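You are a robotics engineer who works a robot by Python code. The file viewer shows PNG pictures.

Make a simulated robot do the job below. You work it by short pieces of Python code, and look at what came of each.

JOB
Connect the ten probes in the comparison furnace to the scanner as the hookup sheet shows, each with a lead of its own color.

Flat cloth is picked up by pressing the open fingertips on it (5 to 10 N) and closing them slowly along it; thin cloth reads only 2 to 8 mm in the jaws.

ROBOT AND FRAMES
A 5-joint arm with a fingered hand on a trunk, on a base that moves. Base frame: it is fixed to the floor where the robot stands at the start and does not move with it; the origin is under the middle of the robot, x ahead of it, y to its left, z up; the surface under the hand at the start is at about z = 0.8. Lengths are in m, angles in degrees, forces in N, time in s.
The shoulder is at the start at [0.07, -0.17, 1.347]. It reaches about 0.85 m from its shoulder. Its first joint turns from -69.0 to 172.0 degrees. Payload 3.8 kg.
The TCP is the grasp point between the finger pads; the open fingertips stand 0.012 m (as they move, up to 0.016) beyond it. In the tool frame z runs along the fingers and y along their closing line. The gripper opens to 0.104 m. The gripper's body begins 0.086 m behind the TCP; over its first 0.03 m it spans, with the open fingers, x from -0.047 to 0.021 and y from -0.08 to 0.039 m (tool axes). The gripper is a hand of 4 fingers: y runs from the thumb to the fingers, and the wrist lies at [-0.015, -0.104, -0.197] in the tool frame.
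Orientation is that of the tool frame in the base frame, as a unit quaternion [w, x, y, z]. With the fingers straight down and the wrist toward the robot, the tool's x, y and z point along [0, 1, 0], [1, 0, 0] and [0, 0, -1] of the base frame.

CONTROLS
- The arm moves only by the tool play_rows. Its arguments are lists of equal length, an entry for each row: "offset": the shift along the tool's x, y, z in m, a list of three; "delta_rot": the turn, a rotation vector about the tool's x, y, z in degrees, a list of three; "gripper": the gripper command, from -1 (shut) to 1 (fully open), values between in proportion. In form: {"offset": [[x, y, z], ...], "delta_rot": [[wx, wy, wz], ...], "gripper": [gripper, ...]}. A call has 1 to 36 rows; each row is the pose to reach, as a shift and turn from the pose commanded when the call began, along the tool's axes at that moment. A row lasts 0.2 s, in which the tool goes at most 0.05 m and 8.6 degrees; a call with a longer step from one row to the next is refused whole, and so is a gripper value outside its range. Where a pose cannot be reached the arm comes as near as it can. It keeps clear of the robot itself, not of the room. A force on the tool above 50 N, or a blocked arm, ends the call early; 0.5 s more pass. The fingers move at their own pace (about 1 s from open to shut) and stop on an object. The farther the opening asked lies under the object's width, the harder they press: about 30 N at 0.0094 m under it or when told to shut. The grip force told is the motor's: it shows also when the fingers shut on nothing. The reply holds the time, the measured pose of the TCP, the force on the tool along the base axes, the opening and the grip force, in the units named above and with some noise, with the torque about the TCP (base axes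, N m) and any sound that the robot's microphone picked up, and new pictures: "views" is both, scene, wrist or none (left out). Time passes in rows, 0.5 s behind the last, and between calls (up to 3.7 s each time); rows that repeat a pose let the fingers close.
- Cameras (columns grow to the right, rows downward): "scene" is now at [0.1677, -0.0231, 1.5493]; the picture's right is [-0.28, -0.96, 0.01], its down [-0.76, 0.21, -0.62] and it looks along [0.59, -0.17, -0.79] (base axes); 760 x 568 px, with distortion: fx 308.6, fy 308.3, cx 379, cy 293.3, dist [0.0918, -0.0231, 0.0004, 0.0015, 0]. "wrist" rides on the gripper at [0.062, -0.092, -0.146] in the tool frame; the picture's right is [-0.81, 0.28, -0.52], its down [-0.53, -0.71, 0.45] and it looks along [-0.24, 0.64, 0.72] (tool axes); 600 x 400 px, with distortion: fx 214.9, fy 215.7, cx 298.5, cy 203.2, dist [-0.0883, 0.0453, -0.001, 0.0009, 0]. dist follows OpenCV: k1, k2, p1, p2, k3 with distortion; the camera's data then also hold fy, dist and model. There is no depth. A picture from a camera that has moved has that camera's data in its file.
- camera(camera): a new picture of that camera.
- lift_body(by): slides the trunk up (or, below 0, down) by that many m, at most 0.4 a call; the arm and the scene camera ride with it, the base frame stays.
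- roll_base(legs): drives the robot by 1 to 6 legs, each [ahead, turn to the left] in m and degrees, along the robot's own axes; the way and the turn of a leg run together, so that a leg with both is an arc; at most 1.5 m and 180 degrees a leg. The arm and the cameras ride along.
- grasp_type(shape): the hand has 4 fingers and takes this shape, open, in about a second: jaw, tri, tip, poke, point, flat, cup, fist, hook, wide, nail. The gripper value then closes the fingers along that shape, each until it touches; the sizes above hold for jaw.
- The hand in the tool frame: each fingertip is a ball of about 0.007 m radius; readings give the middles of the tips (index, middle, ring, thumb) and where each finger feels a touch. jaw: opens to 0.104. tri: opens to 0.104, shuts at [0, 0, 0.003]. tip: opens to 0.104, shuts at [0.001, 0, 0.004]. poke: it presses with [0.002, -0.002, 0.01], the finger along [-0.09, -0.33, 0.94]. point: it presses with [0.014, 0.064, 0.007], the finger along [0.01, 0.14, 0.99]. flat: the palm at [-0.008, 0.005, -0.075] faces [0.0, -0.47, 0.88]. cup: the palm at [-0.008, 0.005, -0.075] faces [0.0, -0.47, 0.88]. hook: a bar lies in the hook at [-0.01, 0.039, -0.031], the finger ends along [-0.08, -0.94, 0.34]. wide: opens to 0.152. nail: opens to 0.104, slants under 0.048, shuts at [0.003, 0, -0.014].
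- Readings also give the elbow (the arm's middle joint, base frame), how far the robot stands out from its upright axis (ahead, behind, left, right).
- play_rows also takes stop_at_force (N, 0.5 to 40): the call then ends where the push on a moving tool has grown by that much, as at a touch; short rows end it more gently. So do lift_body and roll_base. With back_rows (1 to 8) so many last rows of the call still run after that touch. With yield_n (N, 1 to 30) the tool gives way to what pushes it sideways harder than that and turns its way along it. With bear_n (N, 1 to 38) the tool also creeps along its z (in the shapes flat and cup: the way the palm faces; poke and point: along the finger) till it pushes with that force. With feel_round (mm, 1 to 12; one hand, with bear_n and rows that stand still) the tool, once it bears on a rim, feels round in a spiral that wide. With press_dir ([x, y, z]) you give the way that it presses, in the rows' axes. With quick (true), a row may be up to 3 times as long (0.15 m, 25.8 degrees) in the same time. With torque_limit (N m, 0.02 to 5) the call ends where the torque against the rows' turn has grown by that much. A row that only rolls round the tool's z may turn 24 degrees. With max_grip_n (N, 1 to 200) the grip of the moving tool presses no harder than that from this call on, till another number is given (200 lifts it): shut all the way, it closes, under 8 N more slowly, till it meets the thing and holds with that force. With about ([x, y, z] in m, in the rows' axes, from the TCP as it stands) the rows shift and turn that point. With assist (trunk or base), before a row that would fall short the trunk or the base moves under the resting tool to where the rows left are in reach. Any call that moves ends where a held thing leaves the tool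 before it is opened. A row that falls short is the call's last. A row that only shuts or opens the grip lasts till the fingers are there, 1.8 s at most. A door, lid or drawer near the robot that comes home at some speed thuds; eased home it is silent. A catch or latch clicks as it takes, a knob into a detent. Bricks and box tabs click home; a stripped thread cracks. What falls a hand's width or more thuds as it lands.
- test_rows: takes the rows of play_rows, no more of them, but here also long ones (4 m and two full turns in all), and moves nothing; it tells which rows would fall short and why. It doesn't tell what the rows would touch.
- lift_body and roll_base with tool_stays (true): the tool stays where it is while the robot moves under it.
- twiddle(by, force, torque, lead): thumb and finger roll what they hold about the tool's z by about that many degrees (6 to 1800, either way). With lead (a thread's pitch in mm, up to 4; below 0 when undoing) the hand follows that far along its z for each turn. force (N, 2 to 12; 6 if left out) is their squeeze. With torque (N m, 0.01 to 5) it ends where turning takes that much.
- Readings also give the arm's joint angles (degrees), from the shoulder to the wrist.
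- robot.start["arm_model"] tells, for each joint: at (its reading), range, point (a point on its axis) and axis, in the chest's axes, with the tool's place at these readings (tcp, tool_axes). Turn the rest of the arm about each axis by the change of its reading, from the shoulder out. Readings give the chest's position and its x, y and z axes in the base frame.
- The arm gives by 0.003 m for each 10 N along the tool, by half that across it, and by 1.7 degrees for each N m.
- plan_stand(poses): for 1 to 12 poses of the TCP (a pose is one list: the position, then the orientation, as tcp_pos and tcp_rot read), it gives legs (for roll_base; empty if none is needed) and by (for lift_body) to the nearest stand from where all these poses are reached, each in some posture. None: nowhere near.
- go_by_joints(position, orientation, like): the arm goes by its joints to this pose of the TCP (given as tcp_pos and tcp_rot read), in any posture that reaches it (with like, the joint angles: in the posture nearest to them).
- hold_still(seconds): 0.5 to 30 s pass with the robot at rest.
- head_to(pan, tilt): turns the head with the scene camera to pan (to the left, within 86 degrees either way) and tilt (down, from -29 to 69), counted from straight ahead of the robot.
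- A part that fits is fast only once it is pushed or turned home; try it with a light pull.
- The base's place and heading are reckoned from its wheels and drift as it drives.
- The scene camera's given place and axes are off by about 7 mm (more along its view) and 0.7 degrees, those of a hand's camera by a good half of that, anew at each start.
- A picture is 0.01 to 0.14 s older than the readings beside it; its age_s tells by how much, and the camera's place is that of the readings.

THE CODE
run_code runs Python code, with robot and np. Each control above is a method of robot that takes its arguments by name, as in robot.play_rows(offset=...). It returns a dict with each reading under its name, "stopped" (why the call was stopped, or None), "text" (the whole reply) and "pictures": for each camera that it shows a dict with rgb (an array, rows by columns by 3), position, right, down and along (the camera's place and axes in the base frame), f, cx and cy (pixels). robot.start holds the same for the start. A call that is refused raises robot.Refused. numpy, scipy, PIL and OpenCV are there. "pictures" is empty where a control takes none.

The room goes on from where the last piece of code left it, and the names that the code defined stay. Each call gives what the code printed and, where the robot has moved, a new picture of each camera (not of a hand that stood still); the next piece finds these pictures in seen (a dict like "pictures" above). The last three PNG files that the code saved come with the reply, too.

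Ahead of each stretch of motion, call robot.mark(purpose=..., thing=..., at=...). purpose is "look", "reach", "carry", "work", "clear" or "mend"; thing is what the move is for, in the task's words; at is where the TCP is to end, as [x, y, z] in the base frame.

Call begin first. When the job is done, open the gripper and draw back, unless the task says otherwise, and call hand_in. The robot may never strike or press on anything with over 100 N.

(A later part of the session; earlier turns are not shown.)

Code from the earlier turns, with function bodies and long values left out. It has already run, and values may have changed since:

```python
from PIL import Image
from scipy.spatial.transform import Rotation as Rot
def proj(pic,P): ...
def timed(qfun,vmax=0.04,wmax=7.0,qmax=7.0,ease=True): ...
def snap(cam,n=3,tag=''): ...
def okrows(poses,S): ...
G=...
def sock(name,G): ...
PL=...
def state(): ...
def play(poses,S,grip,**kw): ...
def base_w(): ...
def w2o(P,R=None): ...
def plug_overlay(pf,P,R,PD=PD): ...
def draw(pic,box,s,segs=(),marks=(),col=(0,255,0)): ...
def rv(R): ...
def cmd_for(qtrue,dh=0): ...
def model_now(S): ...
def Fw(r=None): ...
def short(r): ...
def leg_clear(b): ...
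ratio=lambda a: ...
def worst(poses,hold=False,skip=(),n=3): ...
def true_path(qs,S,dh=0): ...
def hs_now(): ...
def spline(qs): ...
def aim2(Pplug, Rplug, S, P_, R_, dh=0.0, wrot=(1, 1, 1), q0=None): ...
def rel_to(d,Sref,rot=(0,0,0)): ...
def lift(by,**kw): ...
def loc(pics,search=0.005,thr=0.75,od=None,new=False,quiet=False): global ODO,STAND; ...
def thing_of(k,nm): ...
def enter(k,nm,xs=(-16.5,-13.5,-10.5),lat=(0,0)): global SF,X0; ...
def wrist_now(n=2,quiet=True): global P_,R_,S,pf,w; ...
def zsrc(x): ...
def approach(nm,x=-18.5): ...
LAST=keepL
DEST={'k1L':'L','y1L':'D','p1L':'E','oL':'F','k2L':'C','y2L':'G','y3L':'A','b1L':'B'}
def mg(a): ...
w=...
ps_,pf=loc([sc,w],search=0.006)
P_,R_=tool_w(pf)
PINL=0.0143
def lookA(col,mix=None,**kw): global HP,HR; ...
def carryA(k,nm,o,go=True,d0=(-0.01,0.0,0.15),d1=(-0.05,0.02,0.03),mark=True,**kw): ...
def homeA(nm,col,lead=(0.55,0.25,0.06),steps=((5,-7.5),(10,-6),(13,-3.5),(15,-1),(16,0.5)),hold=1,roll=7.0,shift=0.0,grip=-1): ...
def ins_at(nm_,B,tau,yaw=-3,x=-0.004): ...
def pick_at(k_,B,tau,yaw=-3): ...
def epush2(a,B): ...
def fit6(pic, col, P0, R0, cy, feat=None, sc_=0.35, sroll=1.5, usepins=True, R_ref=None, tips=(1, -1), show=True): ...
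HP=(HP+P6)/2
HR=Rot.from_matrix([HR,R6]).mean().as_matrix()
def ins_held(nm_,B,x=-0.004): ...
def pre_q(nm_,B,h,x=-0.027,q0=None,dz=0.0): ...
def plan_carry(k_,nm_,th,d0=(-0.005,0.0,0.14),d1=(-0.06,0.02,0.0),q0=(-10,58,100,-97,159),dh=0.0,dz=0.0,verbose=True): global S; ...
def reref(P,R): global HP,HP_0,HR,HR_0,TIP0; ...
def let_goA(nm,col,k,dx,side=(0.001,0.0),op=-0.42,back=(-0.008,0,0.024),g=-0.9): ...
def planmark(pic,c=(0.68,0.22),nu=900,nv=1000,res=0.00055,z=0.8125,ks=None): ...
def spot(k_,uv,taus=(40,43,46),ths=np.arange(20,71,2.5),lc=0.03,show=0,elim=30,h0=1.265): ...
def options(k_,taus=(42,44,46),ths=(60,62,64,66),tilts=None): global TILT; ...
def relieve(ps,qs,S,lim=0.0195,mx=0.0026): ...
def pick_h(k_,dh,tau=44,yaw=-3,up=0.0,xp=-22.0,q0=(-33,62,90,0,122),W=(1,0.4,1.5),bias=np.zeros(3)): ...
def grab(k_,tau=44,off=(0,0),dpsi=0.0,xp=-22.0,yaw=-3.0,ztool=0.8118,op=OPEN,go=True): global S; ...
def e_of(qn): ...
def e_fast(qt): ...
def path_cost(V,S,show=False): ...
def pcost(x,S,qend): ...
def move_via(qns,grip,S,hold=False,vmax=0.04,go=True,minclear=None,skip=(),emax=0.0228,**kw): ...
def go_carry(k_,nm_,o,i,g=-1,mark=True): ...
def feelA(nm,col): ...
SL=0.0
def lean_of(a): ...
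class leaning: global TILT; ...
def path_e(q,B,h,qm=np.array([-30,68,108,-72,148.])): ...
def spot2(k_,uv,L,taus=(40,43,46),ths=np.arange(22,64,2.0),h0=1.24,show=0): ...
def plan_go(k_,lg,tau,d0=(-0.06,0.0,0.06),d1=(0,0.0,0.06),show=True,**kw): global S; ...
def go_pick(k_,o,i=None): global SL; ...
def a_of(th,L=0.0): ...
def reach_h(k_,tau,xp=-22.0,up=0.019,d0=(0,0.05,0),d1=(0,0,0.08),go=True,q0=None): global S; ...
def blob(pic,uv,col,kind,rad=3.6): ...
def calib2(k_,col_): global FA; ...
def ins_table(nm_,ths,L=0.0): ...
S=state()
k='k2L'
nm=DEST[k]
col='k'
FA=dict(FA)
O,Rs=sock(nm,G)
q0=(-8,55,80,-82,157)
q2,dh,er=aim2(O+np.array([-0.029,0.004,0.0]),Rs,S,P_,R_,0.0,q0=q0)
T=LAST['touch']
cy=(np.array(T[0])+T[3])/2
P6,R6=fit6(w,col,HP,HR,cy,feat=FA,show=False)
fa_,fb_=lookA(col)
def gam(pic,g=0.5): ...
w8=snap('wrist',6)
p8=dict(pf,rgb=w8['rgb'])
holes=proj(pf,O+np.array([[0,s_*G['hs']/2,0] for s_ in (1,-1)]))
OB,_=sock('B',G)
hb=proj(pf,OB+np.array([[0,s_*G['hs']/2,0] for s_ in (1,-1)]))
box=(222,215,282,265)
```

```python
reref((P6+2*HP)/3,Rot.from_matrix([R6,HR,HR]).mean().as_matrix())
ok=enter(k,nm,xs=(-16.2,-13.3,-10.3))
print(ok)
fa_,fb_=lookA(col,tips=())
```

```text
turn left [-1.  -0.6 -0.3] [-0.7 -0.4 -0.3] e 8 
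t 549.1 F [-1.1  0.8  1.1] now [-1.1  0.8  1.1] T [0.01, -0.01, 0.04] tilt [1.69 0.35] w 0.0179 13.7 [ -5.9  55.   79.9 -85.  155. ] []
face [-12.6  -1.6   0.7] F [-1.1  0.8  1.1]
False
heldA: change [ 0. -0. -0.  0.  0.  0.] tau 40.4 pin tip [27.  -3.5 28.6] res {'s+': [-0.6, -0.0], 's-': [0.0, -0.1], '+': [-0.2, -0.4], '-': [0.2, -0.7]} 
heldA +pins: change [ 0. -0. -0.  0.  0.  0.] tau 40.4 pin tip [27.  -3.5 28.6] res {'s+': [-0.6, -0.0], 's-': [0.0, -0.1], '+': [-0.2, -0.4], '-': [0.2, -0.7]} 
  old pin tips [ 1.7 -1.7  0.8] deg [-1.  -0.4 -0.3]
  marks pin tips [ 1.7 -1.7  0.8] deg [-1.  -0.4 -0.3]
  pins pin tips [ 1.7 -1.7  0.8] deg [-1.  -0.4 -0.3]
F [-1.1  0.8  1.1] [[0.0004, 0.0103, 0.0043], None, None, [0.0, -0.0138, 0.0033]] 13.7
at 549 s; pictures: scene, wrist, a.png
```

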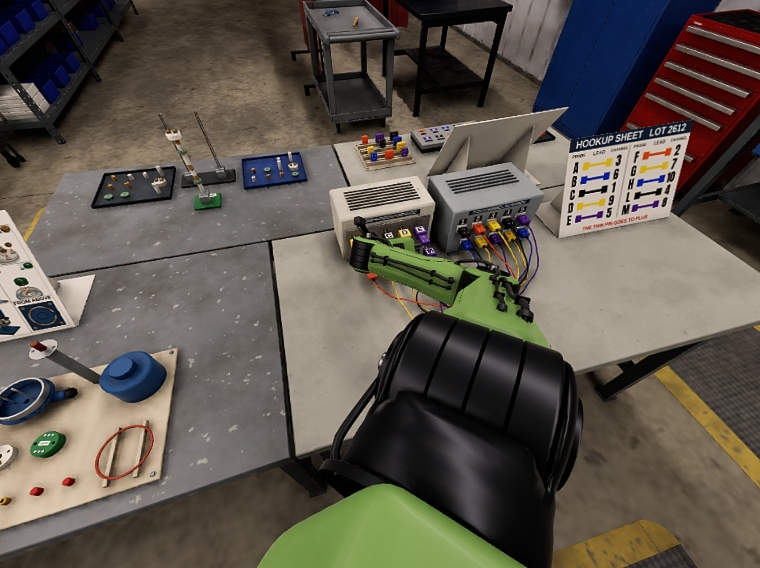

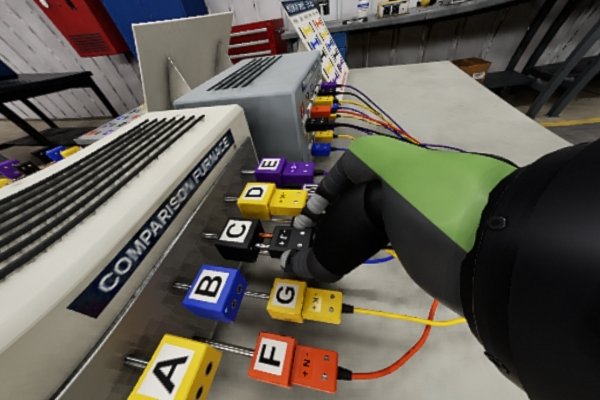

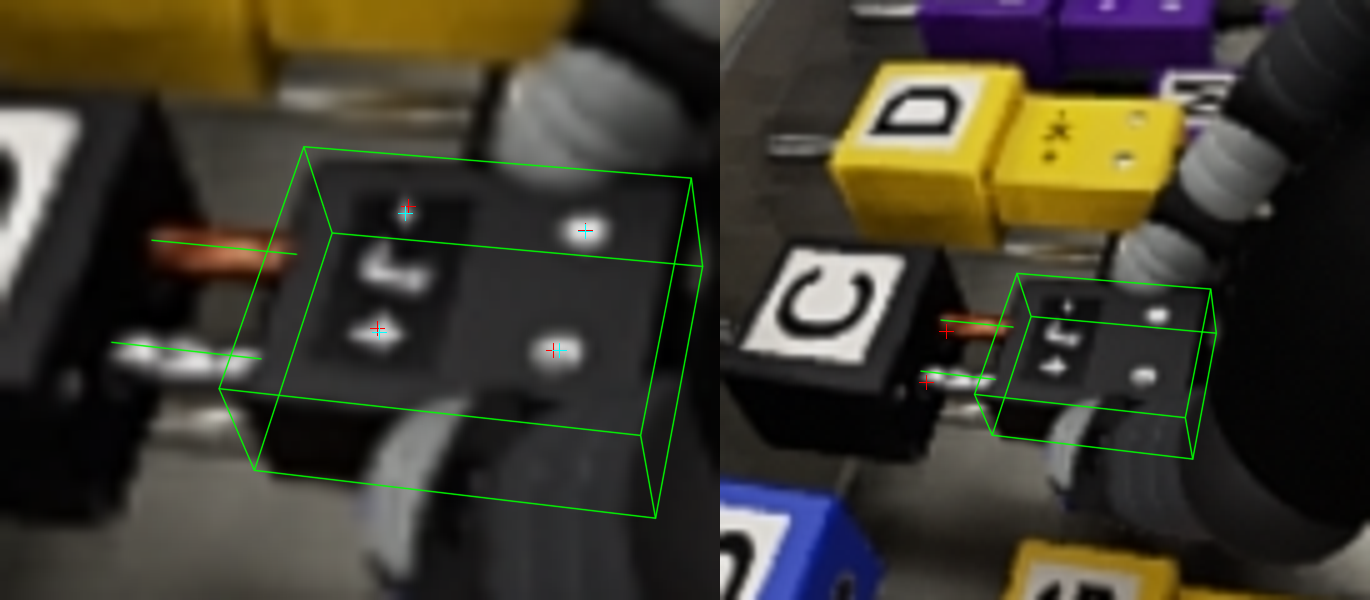

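```python
wrist_now(6,False)
T=LAST['touch'];cy=(np.array(T[0])+T[3])/2
P6,R6=fit6(w,col,HP,HR,cy,feat=FA,show=False,tips=())
print('fit6 pin tips',((P_+R_@(P6+R6[:,0]*PINL)-O)*1e3).round(1),np.degrees(rv(R_@R6@Rs.T)).round(1),'face',((P_+R_@P6-O)*1e3).round(1))
holes=proj(pf,O+np.array([[0,s_*G['hs']/2,0] for s_ in (1,-1)]));print(holes)
box=(230,215,290,265)
Image.fromarray(np.hstack([draw(gam(pf),box,12,plug_overlay(pf,P_+R_@P6,R_@R6),[(holes,(255,0,0))]),draw(gam(pf),box,12,[])])).save('a.png')
print(zsrc(w),((model_now(S)[0]-P_)*1e3).round(1))
```

```text
loc ['B,'] rms 0.10 pe [[0.1, 0.6, -0.1, 0.0, -0.0, 0.0]] base [ 0.08   0.423 45.87 ]
fit6 [-0.4  0.7  0.7  1.2 -0.5  2.3] sd [0.2 0.3 0.5 1.2 1.5 0.8] touch centre [-21.8   0.3   0.9] tau 39.9 pin tip [27.2 -5.7 27.5] cost 0.8 []
fit6 pin tips [1.3 0.5 1.8] [ 0.2 -0.9  2. ] face [-13.    0.    1.6]
[[255.7573 246.0436]
 [259.7405 235.8336]]
[0.9118 0.9106 0.9096 1.3325] [ 2.3 -1.9  2. ]
at 549 s; pictures: scene, wrist, a.png
```

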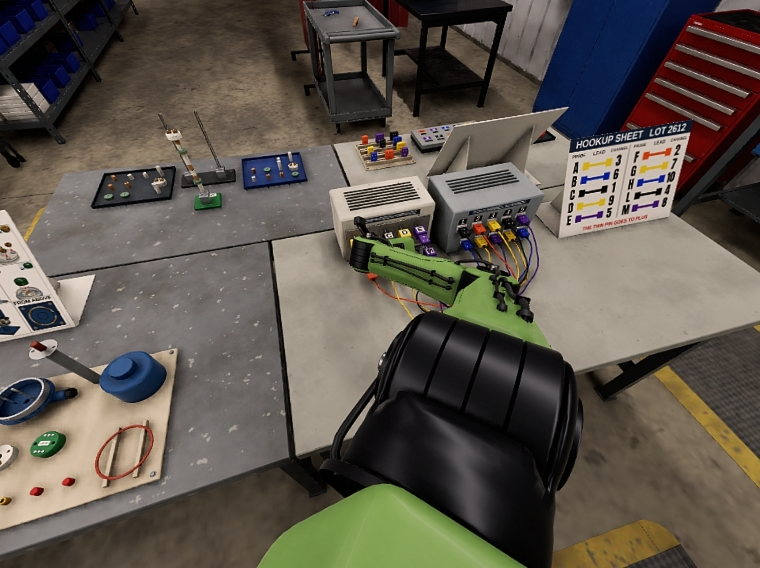

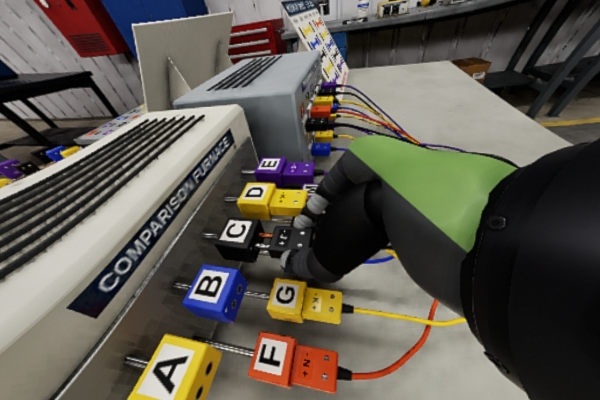

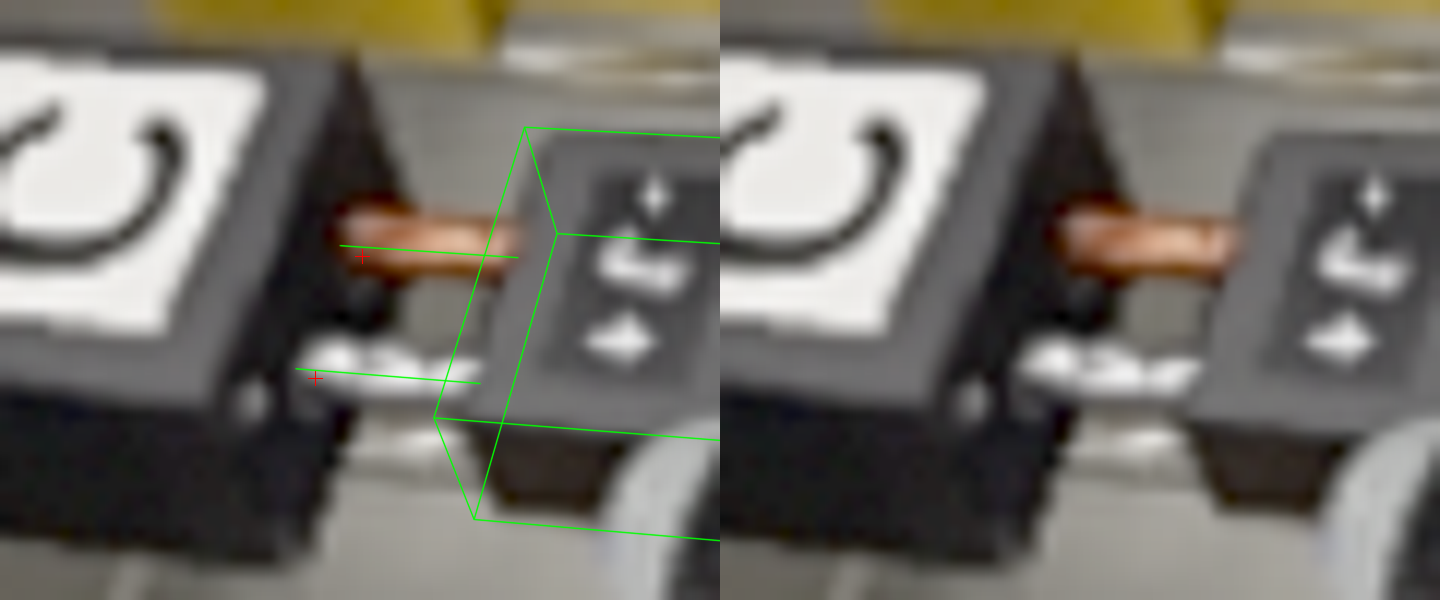

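```python
S=state();ps=[rel_to(np.array([0.0,0.0018,-0.0003]),S)];print(okrows(ps,S))
r=play(ps,S,-1);short(r)
wrist_now(6,False)
def peek(box=(230,215,290,265)):
    global P6,R6
    T=LAST['touch'];cy=(np.array(T[0])+T[3])/2
    P6,R6=fit6(w,col,HP,HR,cy,feat=FA,show=False,tips=())
    print('fit6 pin tips',((P_+R_@(P6+R6[:,0]*PINL)-O)*1e3).round(1),np.degrees(rv(R_@R6@Rs.T)).round(1),'face',((P_+R_@P6-O)*1e3).round(1),'old face',((P_+R_@HP-O)*1e3).round(1),'F',Fw())
    holes=proj(pf,O+np.array([[0,s_*G['hs']/2,0] for s_ in (1,-1)]))
    Image.fromarray(np.hstack([draw(gam(pf),box,12,plug_overlay(pf,P_+R_@P6,R_@R6),[(holes,(255,0,0))]),draw(gam(pf),box,12,[])])).save('a.png')
peek()
```

```text
None
t 549.7 F [0.3 0.1 0.8] now [0.3 0.1 0.8] T [0.01, -0.03, 0.02] tilt [1.71 0.35] w 0.0179 13.7 [ -5.8  55.   80.1 -85.1 155. ] []
loc ['B,'] rms 0.10 pe [[0.1, 0.1, 0.0, 0.0, -0.0, 0.0]] base [ 0.08   0.423 45.877]
fit6 [-0.1  0.4  0.5  0.1  0.9  0.3] sd [0.2 0.4 0.6 1.1 1.5 0.8] touch centre [-22.3   0.4   1.6] tau 41.3 pin tip [26.8 -4.1 28.5] cost 0.7 []
fit6 pin tips [ 2.2 -0.2 -0.2] [-0.9  0.5  0.1] face [-12.1  -0.2  -0.1] old face [-12.   -0.7  -0.3] F [0.3 0.1 0.8]
at 550 s; pictures: scene, wrist, a.png
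```

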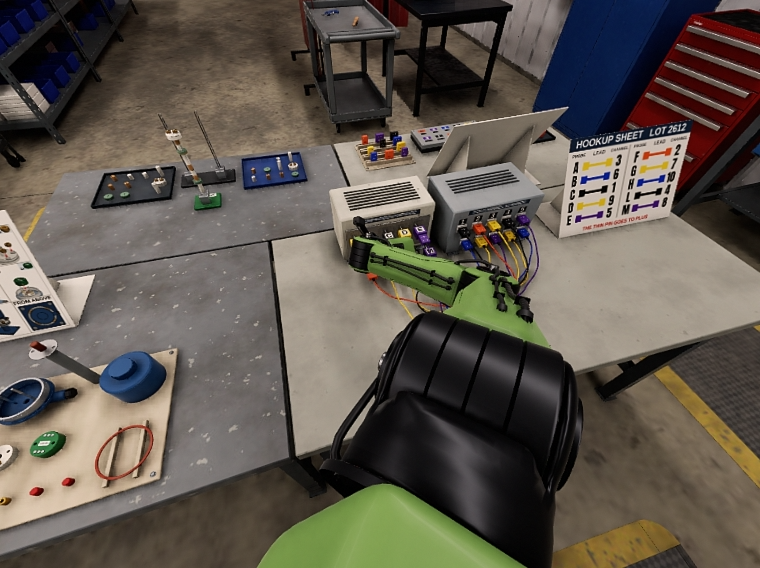

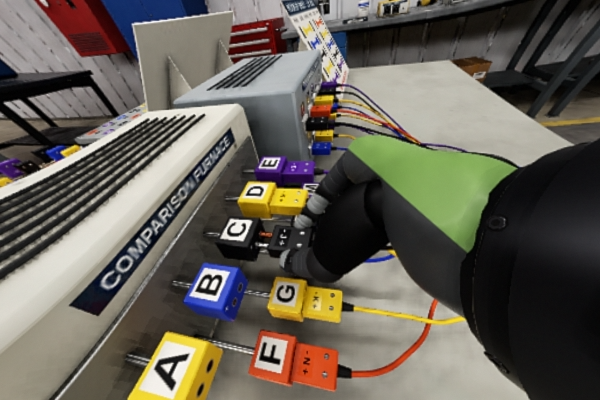

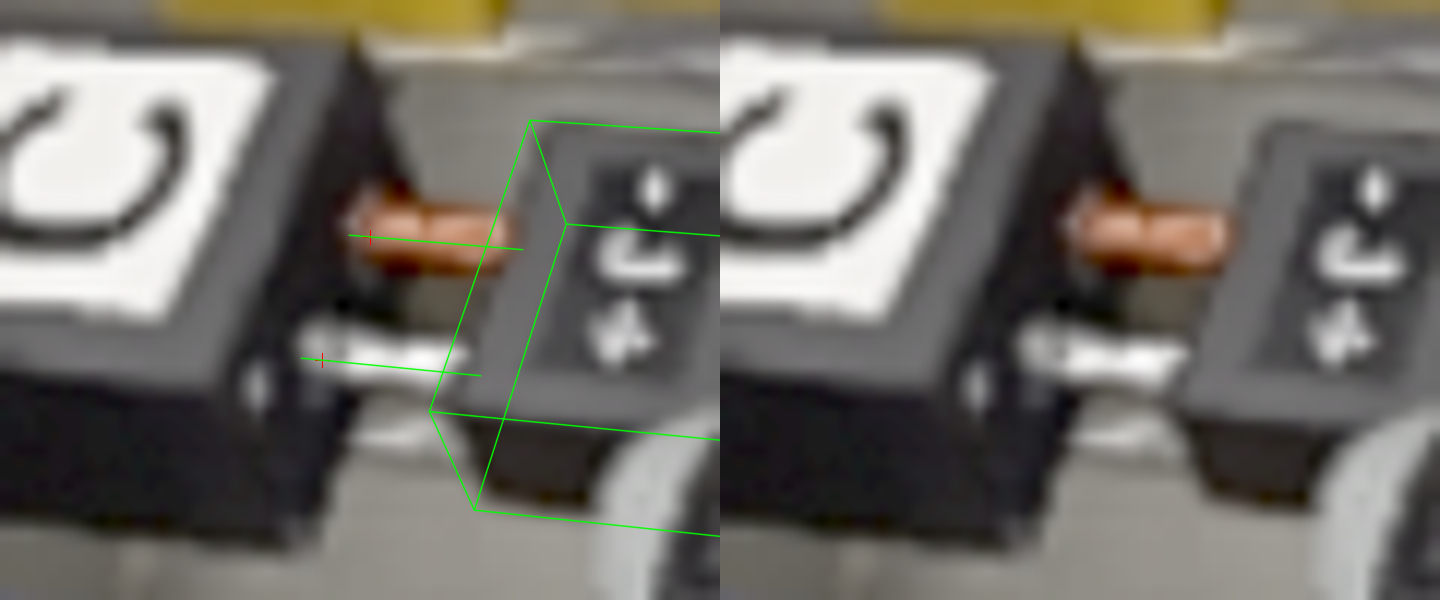

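```python
SF=dict(S);X0=-12.0
ok=homeA(nm,col,lead=(0.72,0.40,0.06),steps=((0,-10),(0,-8),(1.5,-5.5),(6,-4.3),(12,-2.8),(16,-1)),hold=0,roll=5.5,grip=-0.9)
print(ok)
```

```text
t 551.4 F [-12.4  -3.1  -0.6] now [-12.4  -3.1  -0.6] T [-0.1, 0.05, -0.01] tilt [1.62 0.25] w 0.0171 30.2 [  2.2  52.6  72.9 -84.8 153. ] ['heard: snap']
gap to command 16.8
tips [[-0.1, 18.2, 4.0], [-3.5, -16.1, 1.2]] in socket frame [[-20.9, -16.1, 1.2], [-19.6, 18.4, 2.0]] hand [ 1.9  4.5 -9.3] [[-0.0013, 0.0146, 0.0038], None, None, [-0.0024, -0.0113, 0.002]]
force [-12.4  -3.1  -0.6] moment at the pins [-0.096 -0.049  0.093]
seat: face at 1.4 side [-0.1 -0. ] deg [ 1.6 -1.1  0.7] cost 1.0 ['s+', 's-', '+', '-']
True
at 551 s; pictures: scene, wrist, a.png
```

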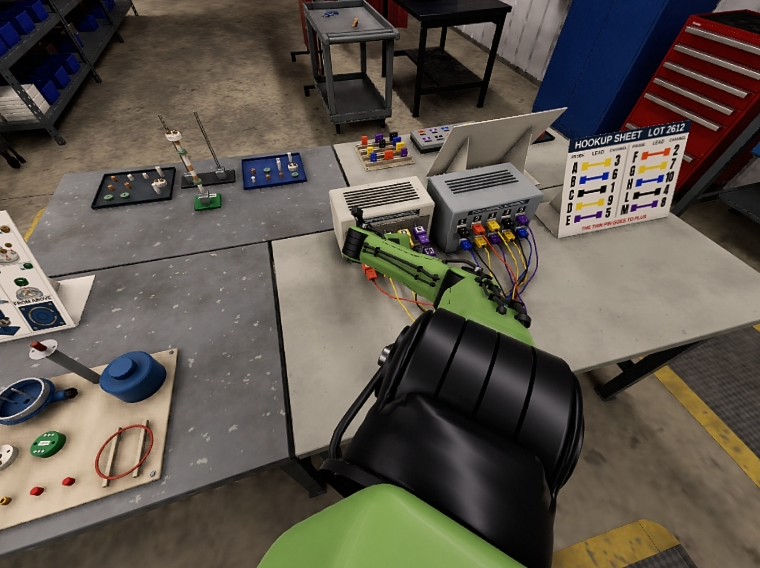

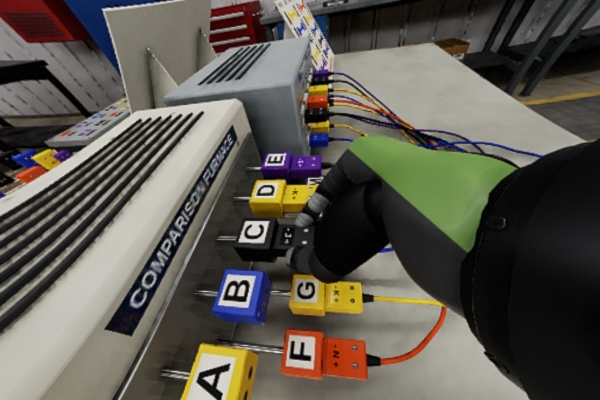

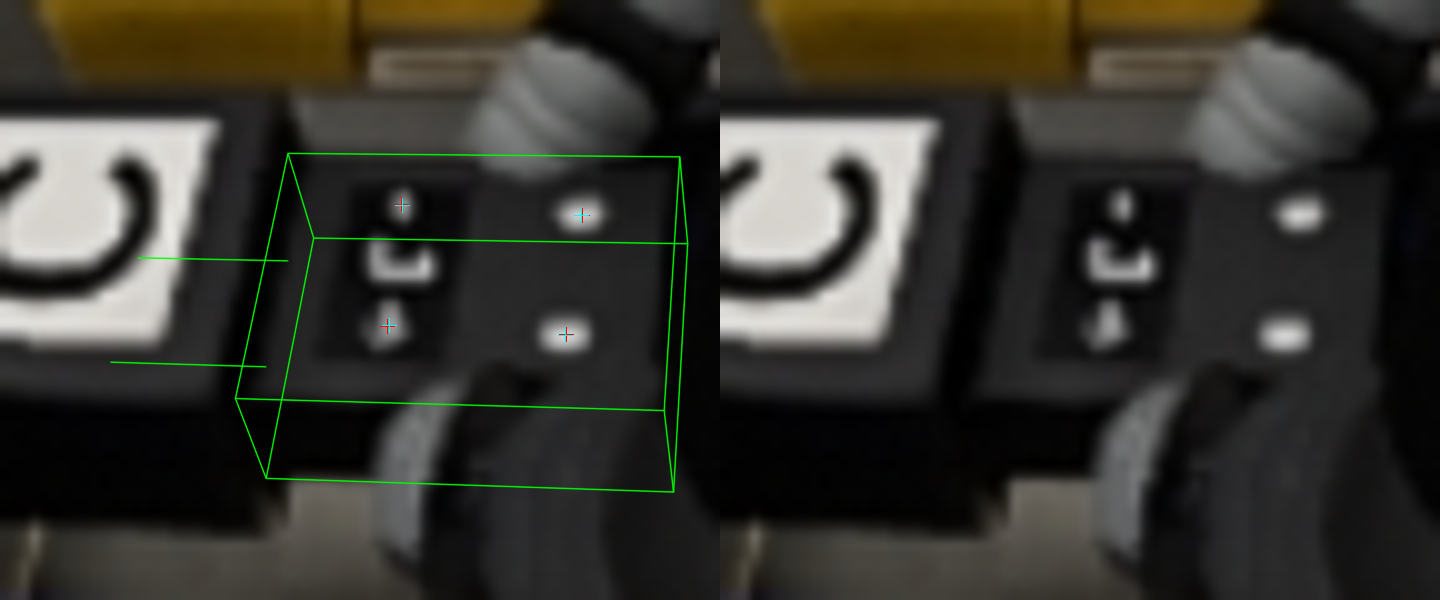

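```python
r=let_goA(nm,col,k,0.0128,g=-0.9,back=(-0.014,0.002,0.024))
wrist_now(3,False)
sc=snap('scene',4);ps_,=loc([sc],quiet=False)
planmark(ps_,c=(0.62,0.26),nu=900,nv=900,res=0.0005).save('a.png')
```

```text
t 553.6 F [-0.   0.5  0.5] now [-0.   0.5  0.5] T [0.0, 0.04, -0.01] tilt [1.71 0.36] w 0.0319 0.0 [ -4.6  56.   83.1 -90.7 156.1] []
None
loc ['A,B,'] rms 0.10 pe [[0.2, -0.7, 0.8, -0.0, -0.0, -0.0]] base [ 0.08   0.423 45.851]
loc ['*******'] rms 0.11 pe [[0.2, -0.4, -0.1, 0.0, -0.0, -0.0]] base [ 0.08   0.422 45.87 ]
at 554 s; pictures: scene, wrist, a.png
```

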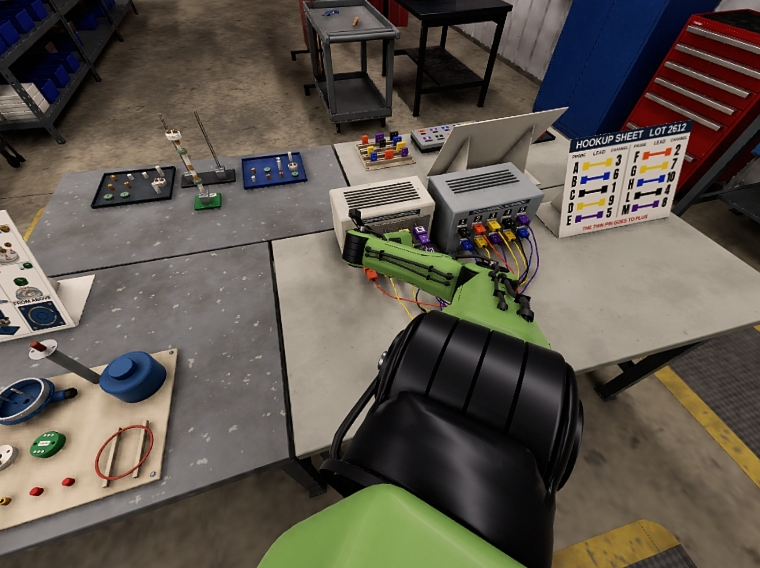

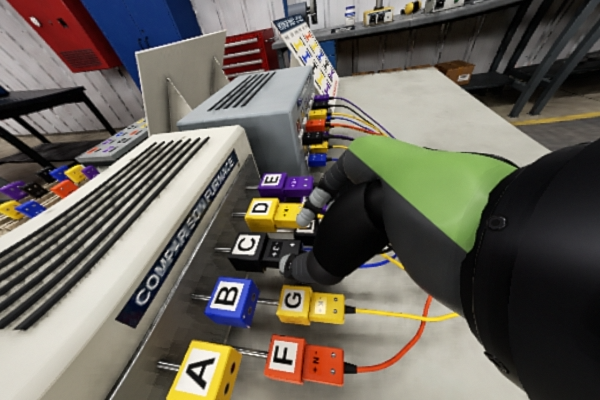

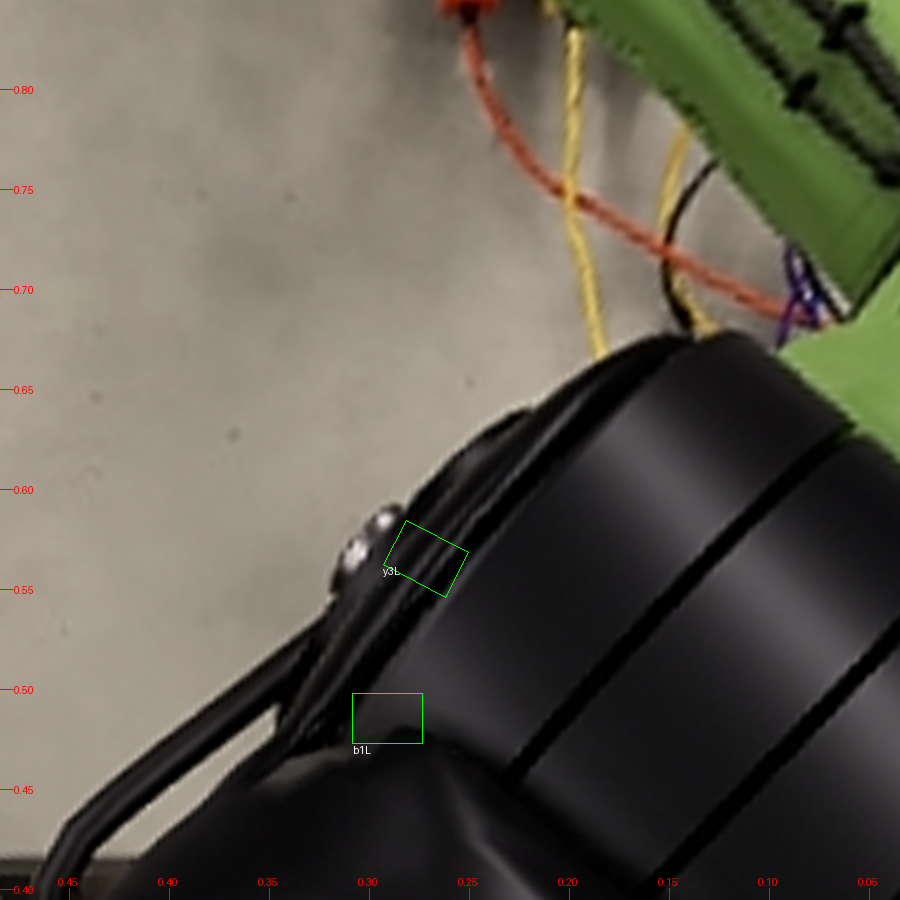

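```python
b=base_w();print(b,SL,hs_now())
for L in (0.0,0.02,0.035,0.05):
    uv=b[:2]+L*np.array([np.cos(np.radians(37)),np.sin(np.radians(37))])
    print('L',L,uv.round(3),[ (th,float(round(leg_clear(np.array([uv[0],uv[1],th])),3))) for th in (10,16,22,26,30,40,50)])
    out=spot2('b1L',uv,L,taus=(40,43,46),ths=np.arange(18,56,2.0),h0=hs_now())
    for c_,(t1,t2),tau_,p_,a in out[:6]:
        print('  %.2f pick %.1f (a %.2f) h %.3f e %.0f pe %.0f m %.0f r %.2f | ins %.1f (a %.2f) h %.3f e %.0f/%.0f m %.0f tau %d'%(c_,t1,a_of(t1,L),p_['h'],p_['ep']*1e3,p_['pe']*1e3,mg(p_),ratio(p_),t2,a_of(t2,L),a['h'],a['ep']*1e3,a['epush'],a['mg'],tau_),p_['q'].round(),a['q'].round())
```

```text
[ 0.0803  0.4222 45.87  ] 0.07 1.3286
L 0.0 [0.08  0.422] [(10, 0.101), (16, 0.096), (22, 0.087), (26, 0.078), (30, 0.072), (40, 0.083), (50, 0.084)]
  9.83 pick 34.0 (a 0.62) h 1.411 e 14 pe 22 m 24 r 0.48 | ins 48.0 (a 0.16) h 1.301 e 9/21 m 16 tau 43 [-42.  32.  83.  15.  85.] [ -4.  55.  85. -90. 156.]
  9.84 pick 32.0 (a 0.68) h 1.389 e 14 pe 22 m 22 r 0.42 | ins 48.0 (a 0.16) h 1.301 e 9/21 m 16 tau 43 [-43.  34.  89.  11.  86.] [ -4.  55.  85. -90. 156.]
  9.92 pick 34.0 (a 0.62) h 1.411 e 14 pe 22 m 24 r 0.48 | ins 46.0 (a 0.23) h 1.272 e 1/15 m 20 tau 43 [-42.  32.  83.  15.  85.] [ -0.  56.  88. -94. 152.]
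  9.93 pick 32.0 (a 0.68) h 1.389 e 14 pe 22 m 22 r 0.42 | ins 46.0 (a 0.23) h 1.272 e 1/15 m 20 tau 43 [-43.  34.  89.  11.  86.] [ -0.  56.  88. -94. 152.]
  9.94 pick 34.0 (a 0.62) h 1.404 e 13 pe 22 m 24 r 0.45 | ins 46.0 (a 0.23) h 1.255 e 0/14 m 17 tau 46 [-42.  32.  82.  18.  87.] [ -2.  58.  91. -95. 155.]
  9.97 pick 32.0 (a 0.68) h 1.383 e 13 pe 22 m 22 r 0.39 | ins 46.0 (a 0.23) h 1.255 e 0/14 m 17 tau 46 [-43.  35.  88.  15.  88.] [ -2.  58.  91. -95. 155.]
L 0.02 [0.096 0.434] [(10, 0.083), (16, 0.077), (22, 0.067), (26, 0.059), (30, 0.058), (40, 0.067), (50, 0.066)]
  8.52 pick 30.0 (a 0.62) h 1.380 e 13 pe 20 m 20 r 0.38 | ins 44.0 (a 0.16) h 1.262 e 6/18 m 19 tau 43 [-46.  35.  92.  11.  86.] [ -1.  56.  93. -96. 151.]
  8.52 pick 30.0 (a 0.62) h 1.374 e 12 pe 20 m 20 r 0.36 | ins 44.0 (a 0.16) h 1.245 e 5/16 m 18 tau 46 [-46.  36.  91.  14.  88.] [ -3.  58.  96. -97. 154.]
  8.59 pick 32.0 (a 0.55) h 1.394 e 12 pe 20 m 22 r 0.41 | ins 44.0 (a 0.16) h 1.245 e 5/16 m 18 tau 46 [-44.  33.  85.  18.  86.] [ -3.  58.  96. -97. 154.]
  8.61 pick 32.0 (a 0.55) h 1.401 e 13 pe 20 m 22 r 0.44 | ins 44.0 (a 0.16) h 1.262 e 6/18 m 19 tau 43 [-44.  33.  86.  14.  84.] [ -1.  56.  93. -96. 151.]
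  8.67 pick 30.0 (a 0.62) h 1.380 e 13 pe 20 m 20 r 0.38 | ins 42.0 (a 0.23) h 1.227 e 3/16 m 15 tau 43 [-46.  35.  92.  11.  86.] [   4.   56.   96. -100.  146.]
  8.68 pick 30.0 (a 0.62) h 1.374 e 12 pe 20 m 20 r 0.36 | ins 42.0 (a 0.23) h 1.209 e 4/16 m 14 tau 46 [-46.  36.  91.  14.  88.] [   2.   58.   99. -101.  149.]
L 0.035 [0.108 0.443] [(10, 0.069), (16, 0.063), (22, 0.053), (26, 0.044), (30, 0.048), (40, 0.055), (50, 0.053)]
  7.49 pick 30.0 (a 0.52) h 1.382 e 11 pe 19 m 20 r 0.38 | ins 44.0 (a 0.07) h 1.259 e 12/23 m 15 tau 46 [-46.  35.  89.  16.  86.] [ -6.  58.  97. -97. 157.]
  7.49 pick 30.0 (a 0.52) h 1.388 e 12 pe 19 m 20 r 0.40 | ins 42.0 (a 0.13) h 1.245 e 9/20 m 16 tau 43 [-46.  34.  90.  13.  84.] [ -0.  56.  97. -99. 149.]
  7.55 pick 28.0 (a 0.59) h 1.368 e 11 pe 19 m 18 r 0.34 | ins 42.0 (a 0.13) h 1.245 e 9/20 m 16 tau 43 [-48.  37.  95.  10.  85.] [ -0.  56.  97. -99. 149.]
  7.60 pick 30.0 (a 0.52) h 1.382 e 11 pe 19 m 20 r 0.38 | ins 42.0 (a 0.13) h 1.228 e 7/18 m 15 tau 46 [-46.  35.  89.  16.  86.] [  -2.   58.  100. -100.  152.]
  7.72 pick 32.0 (a 0.46) h 1.402 e 12 pe 19 m 21 r 0.43 | ins 44.0 (a 0.07) h 1.259 e 12/23 m 15 tau 46 [-45.  32.  84.  19.  85.] [ -6.  58.  97. -97. 157.]
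  7.76 pick 28.0 (a 0.59) h 1.374 e 12 pe 19 m 19 r 0.37 | ins 42.0 (a 0.13) h 1.262 e 10/22 m 16 tau 40 [-47.  36.  96.   6.  83.] [  1.  54.  94. -99. 146.]
L 0.05 [0.12  0.452] [(10, 0.056), (16, 0.049), (22, 0.038), (26, 0.032), (30, 0.037), (40, 0.043), (50, 0.039)]
  7.28 pick 30.0 (a 0.42) h 1.390 e 10 pe 18 m 19 r 0.39 | ins 42.0 (a 0.03) h 1.243 e 14/24 m 15 tau 46 [-47.  33.  87.  18.  85.] [  -5.   59.  101. -100.  155.]
  7.40 pick 28.0 (a 0.49) h 1.371 e 10 pe 19 m 18 r 0.34 | ins 42.0 (a 0.03) h 1.243 e 14/24 m 15 tau 46 [-48.  36.  92.  15.  86.] [  -5.   59.  101. -100.  155.]
  7.59 pick 30.0 (a 0.42) h 1.397 e 11 pe 18 m 19 r 0.42 | ins 40.0 (a 0.10) h 1.227 e 11/22 m 13 tau 43 [-47.  33.  88.  15.  83.] [   1.   56.  101. -102.  147.]
  7.64 pick 28.0 (a 0.49) h 1.383 e 11 pe 19 m 18 r 0.39 | ins 40.0 (a 0.10) h 1.244 e 12/23 m 13 tau 40 [-48.  35.  95.   8.  82.] [   2.   54.   99. -102.  144.]
  7.66 pick 28.0 (a 0.49) h 1.377 e 10 pe 19 m 18 r 0.36 | ins 40.0 (a 0.10) h 1.227 e 11/22 m 13 tau 43 [-48.  36.  93.  12.  84.] [   1.   56.  101. -102.  147.]
  7.71 pick 32.0 (a 0.36) h 1.409 e 11 pe 19 m 21 r 0.44 | ins 42.0 (a 0.03) h 1.243 e 14/24 m 15 tau 46 [-45.  31.  82.  21.  84.] [  -5.   59.  101. -100.  155.]
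at 554 s; pictures: none, as the robot has not moved
```

```python
for L in (0.0,0.015):
    uv=b[:2]+L*np.array([np.cos(np.radians(37)),np.sin(np.radians(37))]);print('L',L)
    for tau_ in (40,44):
        s_=''
        for th in range(44,58,2):
            B=(uv[0],uv[1],th)
            with leaning(a_of(th,L)):
                for a in ins_at('A',B,tau_):
                    if a['q'][4]>0: s_+='\n   ins %d a %.2f h %.3f e %.0f/%.0f m %.0f %s'%(th,a_of(th,L),a['h'],a['ep']*1e3,epush2(a,B),mg(a),a['q'].round())
        for th in range(10,22,2):
            B=(uv[0],uv[1],th)
            with leaning(a_of(th,L)):
                for a in pick_at('y3L',B,tau_):
                    if a['q'][4]>0: s_+='\n   pick %d a %.2f h %.3f e %.0f pe %.0f m %.0f r %.2f %s'%(th,a_of(th,L),a['h'],a['ep']*1e3,path_e(a['q'],B,a['h'])*1e3,mg(a),ratio(a),a['q'].round())
        print('tau',tau_,s_)
```

```text
L 0.0
tau 40 
   ins 48 a 0.16 h 1.236 e 6/18 m 11 [   7.   55.   92. -104.  145.]
   ins 50 a 0.10 h 1.277 e 13/25 m 16 [  2.  54.  88. -99. 150.]
   ins 52 a 0.03 h 1.310 e 22/33 m 18 [ -1.  53.  85. -96. 154.]
   ins 54 a 0.00 h 1.341 e 27/37 m 14 [ -4.  53.  81. -92. 158.]
   ins 56 a 0.00 h 1.368 e 30/40 m 11 [ -6.  52.  77. -88. 161.]
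   pick 16 a 1.00 h 1.382 e 11 pe 17 m 42 r 1.03 [-24.  22.  94. -17.  80.]
tau 44 
   ins 48 a 0.16 h 1.211 e 4/16 m 10 [   5.   57.   95. -105.  148.]
   ins 50 a 0.10 h 1.253 e 10/21 m 14 [   0.   57.   92. -101.  154.]
   ins 52 a 0.03 h 1.286 e 17/28 m 14 [ -4.  56.  89. -97. 158.]
   ins 54 a 0.00 h 1.316 e 22/32 m 10 [ -7.  55.  86. -94. 162.]
   ins 56 a 0.00 h 1.344 e 24/34 m 6 [-10.  55.  82. -90. 166.]
   pick 16 a 1.00 h 1.359 e 15 pe 20 m 39 r 0.91 [-27.  25.  97. -15.  85.]
   pick 18 a 0.98 h 1.443 e 10 pe 18 m 41 r 1.07 [-19.  19.  73.   1.  80.]
L 0.015
tau 40 
   ins 46 a 0.13 h 1.210 e 8/20 m 7 [   9.   55.   96. -108.  143.]
   ins 48 a 0.07 h 1.257 e 15/26 m 12 [   3.   54.   93. -103.  148.]
   ins 50 a 0.00 h 1.293 e 22/33 m 16 [ -1.  54.  90. -99. 153.]
   ins 52 a 0.00 h 1.327 e 25/35 m 15 [ -4.  53.  86. -95. 157.]
   ins 54 a 0.00 h 1.356 e 28/37 m 12 [ -7.  52.  82. -91. 160.]
   ins 56 a 0.00 h 1.382 e 31/41 m 9 [ -9.  52.  78. -87. 163.]
   pick 14 a 0.99 h 1.285 e 20 pe 22 m 28 r 0.67 [-31.  32. 116. -32.  89.]
   pick 16 a 0.97 h 1.420 e 10 pe 18 m 42 r 1.09 [-23.  20.  84.  -9.  78.]
tau 44 
   ins 46 a 0.13 h 1.185 e 8/19 m 6 [   8.   58.  100. -109.  145.]
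   ins 48 a 0.07 h 1.233 e 12/23 m 11 [   1.   57.   97. -104.  152.]
   ins 50 a 0.00 h 1.269 e 18/29 m 14 [  -3.   56.   94. -101.  157.]
   ins 52 a 0.00 h 1.303 e 20/30 m 11 [ -7.  56.  90. -96. 161.]
   ins 54 a 0.00 h 1.331 e 22/32 m 7 [-10.  55.  87. -93. 165.]
   ins 56 a 0.00 h 1.356 e 25/34 m 4 [-13.  54.  83. -89. 168.]
   pick 14 a 0.99 h 1.306 e 20 pe 23 m 34 r 0.68 [-31.  30. 109. -23.  89.]
   pick 16 a 0.97 h 1.391 e 13 pe 20 m 40 r 0.97 [-26.  23.  89.  -8.  83.]
   pick 18 a 0.96 h 1.460 e 10 pe 19 m 41 r 1.05 [-19.  19.  68.   6.  80.]
at 554 s; pictures: none, as the robot has not moved
```

```python
k='b1L';nm=DEST[k];col='b';tau=44
o=plan_go(k,[[0.0,float(32-base_w()[2])]],tau,d0=(-0.08,0.02,0.02),d1=(0,0,0.06))
print(worst([(P_+[0,0,o['dh']*t],R_) for t in np.linspace(0,1,11)]))
```

```text
stand [ 0.08   0.422 32.   ] a 0.68 pick q [-43.  35.  88.  13.  87.] hover q [-45.  38.  90.  15.  92.] dh 0.058 e 13
[ -2.  56.  76. -84. 151.] [0.85  0.184 0.935] z [ 0.66 -0.12 -0.75] cam [0.81 0.29 1.08] e 5 r 0.38
[ -7.  57.  81. -84. 148.] [0.838 0.189 0.937] z [ 0.64 -0.1  -0.76] cam [0.79 0.3  1.08] e 3 r 0.38
[-12.  59.  86. -84. 146.] [0.824 0.195 0.938] z [ 0.61 -0.08 -0.79] cam [0.77 0.31 1.07] e 2 r 0.38
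[-17.  61.  90. -83. 143.] [0.81  0.201 0.936] z [ 0.58 -0.07 -0.81] cam [0.75 0.32 1.07] e 1 r 0.38
[-21.  62.  94. -83. 141.] [0.795 0.209 0.933] z [ 0.55 -0.05 -0.83] cam [0.73 0.33 1.06] e 1 r 0.38
[-25.  64.  98. -81. 139.] [0.779 0.218 0.928] z [ 0.51 -0.04 -0.86] cam [0.71 0.33 1.06] e 2 r 0.38
[-29.  65. 102. -79. 136.] [0.762 0.229 0.922] z [ 0.46 -0.02 -0.89] cam [0.69 0.34 1.05] e 4 r 0.39
[-33.  66. 105. -77. 134.] [0.744 0.24  0.914] z [ 0.41  0.01 -0.91] cam [0.66 0.35 1.04] e 6 r 0.41
[-36.  67. 107. -74. 131.] [0.725 0.253 0.905] z [ 0.35  0.04 -0.94] cam [0.64 0.35 1.04] e 8 r 0.44
[-40.  68. 110. -70. 129.] [0.706 0.267 0.896] z [ 0.29  0.07 -0.96] cam [0.62 0.36 1.03] e 11 r 0.50
[-42.  68. 112. -65. 126.] [0.686 0.283 0.885] z [ 0.22  0.1  -0.97] cam [0.6  0.36 1.03] e 13 r 0.59
[-45.  68. 113. -60. 124.] [0.667 0.303 0.871] z [ 0.14  0.14 -0.98] cam [0.58 0.37 1.02] e 15 r 0.63
[-47.  67. 114. -54. 121.] [0.644 0.322 0.856] z [ 0.07  0.19 -0.98] cam [0.56 0.38 1.01] e 15 r 0.55
[-49.  66. 114. -47. 118.] [0.617 0.337 0.84 ] z [-0.    0.24 -0.97] cam [0.54 0.37 1.  ] e 13 r 0.43
[-50.  64. 114. -40. 115.] [0.59  0.351 0.828] z [-0.07  0.3  -0.95] cam [0.51 0.37 1.  ] e 11 r 0.34
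[-51.  62. 112. -32. 112.] [0.567 0.361 0.819] z [-0.13  0.36 -0.92] cam [0.5  0.36 0.99] e 10 r 0.29
[-51.  59. 111. -24. 110.] [0.549 0.37  0.812] z [-0.17  0.43 -0.89] cam [0.48 0.35 0.99] e 9 r 0.26
[-51.  56. 108. -17. 107.] [0.534 0.375 0.805] z [-0.2   0.49 -0.85] cam [0.47 0.34 0.98] e 9 r 0.25
[-50.  52. 105.  -9. 104.] [0.523 0.38  0.799] z [-0.21  0.55 -0.81] cam [0.46 0.33 0.97] e 9 r 0.25
[-49.  48. 101.  -1. 101.] [0.514 0.383 0.791] z [-0.21  0.61 -0.76] cam [0.45 0.32 0.96] e 10 r 0.27
[-48.  44.  96.   6.  98.] [0.509 0.386 0.783] z [-0.2   0.67 -0.72] cam [0.44 0.31 0.94] e 10 r 0.29
[-46.  41.  92.  12.  96.] [0.506 0.387 0.776] z [-0.18  0.7  -0.69] cam [0.44 0.3  0.93] e 10 r 0.31
[-45.  40.  91.  14.  95.] [0.505 0.387 0.773] z [-0.17  0.72 -0.67] cam [0.43 0.3  0.92] e 10 r 0.32
[('table', -13, 9, 21), ('plugC', 17, 3, 0), ('plugD', 20, 0, 0)]
swing [('table', -13, 9, 0), ('plugF', 244, 10, 0), ('plugG', 255, 10, 1)] sink [('table', -13, 9, 0), ('plugF', 268, 2, 3), ('plugG', 269, 2, 3)] end [0.484 0.282 0.834] legs 0.075
[('plugC', 13, 0, 0), ('plugD', 18, 0, 0), ('probeB', 28, 3, 0)]
at 554 s; pictures: scene, wrist
```

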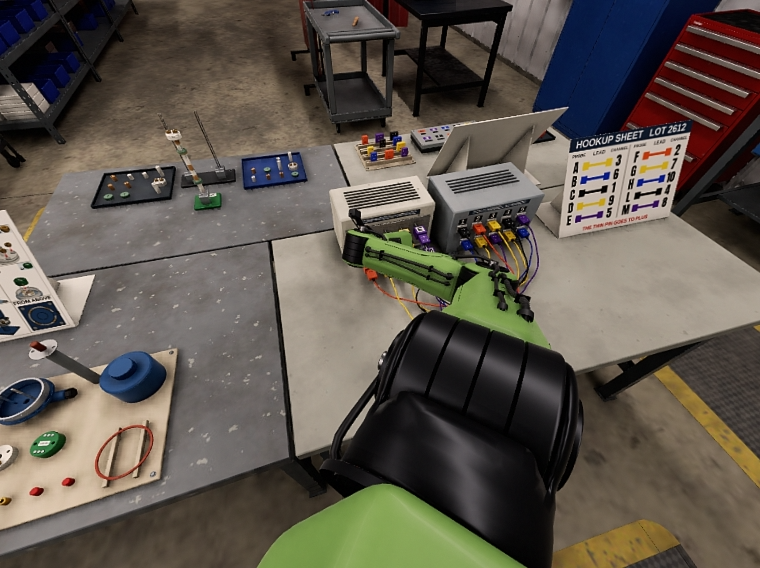

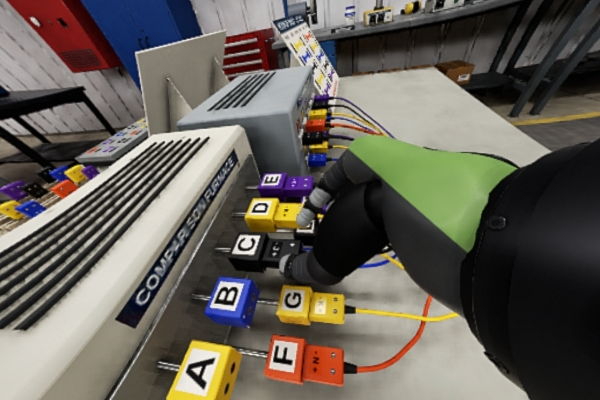

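```python
u,v,psi=PL[k];robot.mark(purpose='reach',thing=thing_of(k,DEST[k]),at=w2o(np.array([u,v,0.811])).tolist())
r=lift(round(o['dh'],3));short(r)
wrist_now(2,True)
o=plan_go(k,[[0.0,float(32-base_w()[2])]],tau,d0=(-0.08,0.02,0.0),d1=(0,0,0.06),show=False)
qs=timed(spline([S['q']]+list(o['V'])),0.04,7.5,8.0);tp,es=true_path(qs,S)
i=max(j for j,(P,R) in enumerate(tp) if P[2]>0.872);print(i,tp[i][0].round(3),qs[i].round(),len(qs))
if not r['stopped']:
    ok=go_pick(k,o,i);print(ok,base_w(),SL)
```

```text
t 554.9 F [-1.  -1.1  0.3] now [-1.  -1.1  0.3] T [-0.02, 0.02, 0.02] tilt [1.71 0.36] w 0.0319 0.0 [ -4.8  56.   83.2 -91.1 156.2] []
stand [ 0.08   0.422 32.   ] a 0.68 pick q [-43.  35.  88.  13.  87.] hover q [-45.  38.  90.  15.  92.] dh 0.000 e 13
swing [('table', 21, 0, 0), ('plugF', 245, 10, 0), ('plugG', 256, 10, 1)] sink [('table', 21, 0, 0), ('plugF', 268, 2, 0), ('plugG', 270, 2, 0)] end [0.485 0.283 0.833] legs 0.075
15 [0.56  0.362 0.876] [-51.  61. 110. -26. 111.] 22
path rows 17 offset [7, 6, 4, 3, 2, 2, 4, 5, 8, 10, 13, 14, 13, 12, 11, 10, 9] min ratio 0.25 min sv 0.059 centres [-3.2, -2.0, 0.4, 3.6, 3.2] clear [('table', 61, 0, 16), ('plugC', 69, 3, 1), ('furnace', 71, 3, 0)] 
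t 558.7 F [-0.2  0.5 -0.9] now [-0.2  0.5 -0.9] T [-0.02, -0.02, 0.0] tilt [1.71 0.36] w 0.0344 0.0 [-50.3  57.4 115.5 -32.4 106.6] []
drove [[0.0, -13.87]] None tilt [0.71 0.97] F [-0.3  0.8 -0.3]
loc ['A,****', 'A,B,***'] rms 0.09 pe [[-0.0, 0.1, -0.2, 0.0, 0.0, 0.0], [0.0, -0.1, -0.1, 0.1, 0.0, 0.0]] base [ 0.081  0.427 31.652]
tool [0.5344 0.2518 0.8681] model-seen [ 2.4 -0.1  1.7] hs 1.387 base off wheels [ 0.    -0.001 -0.378]
frame offsets [[0.4, -2.2, 0.1], [1.1, -3.1, -1.0]]
True [ 0.081   0.4267 31.6523] 0.07
at 560 s; pictures: scene, wrist, b.png
```

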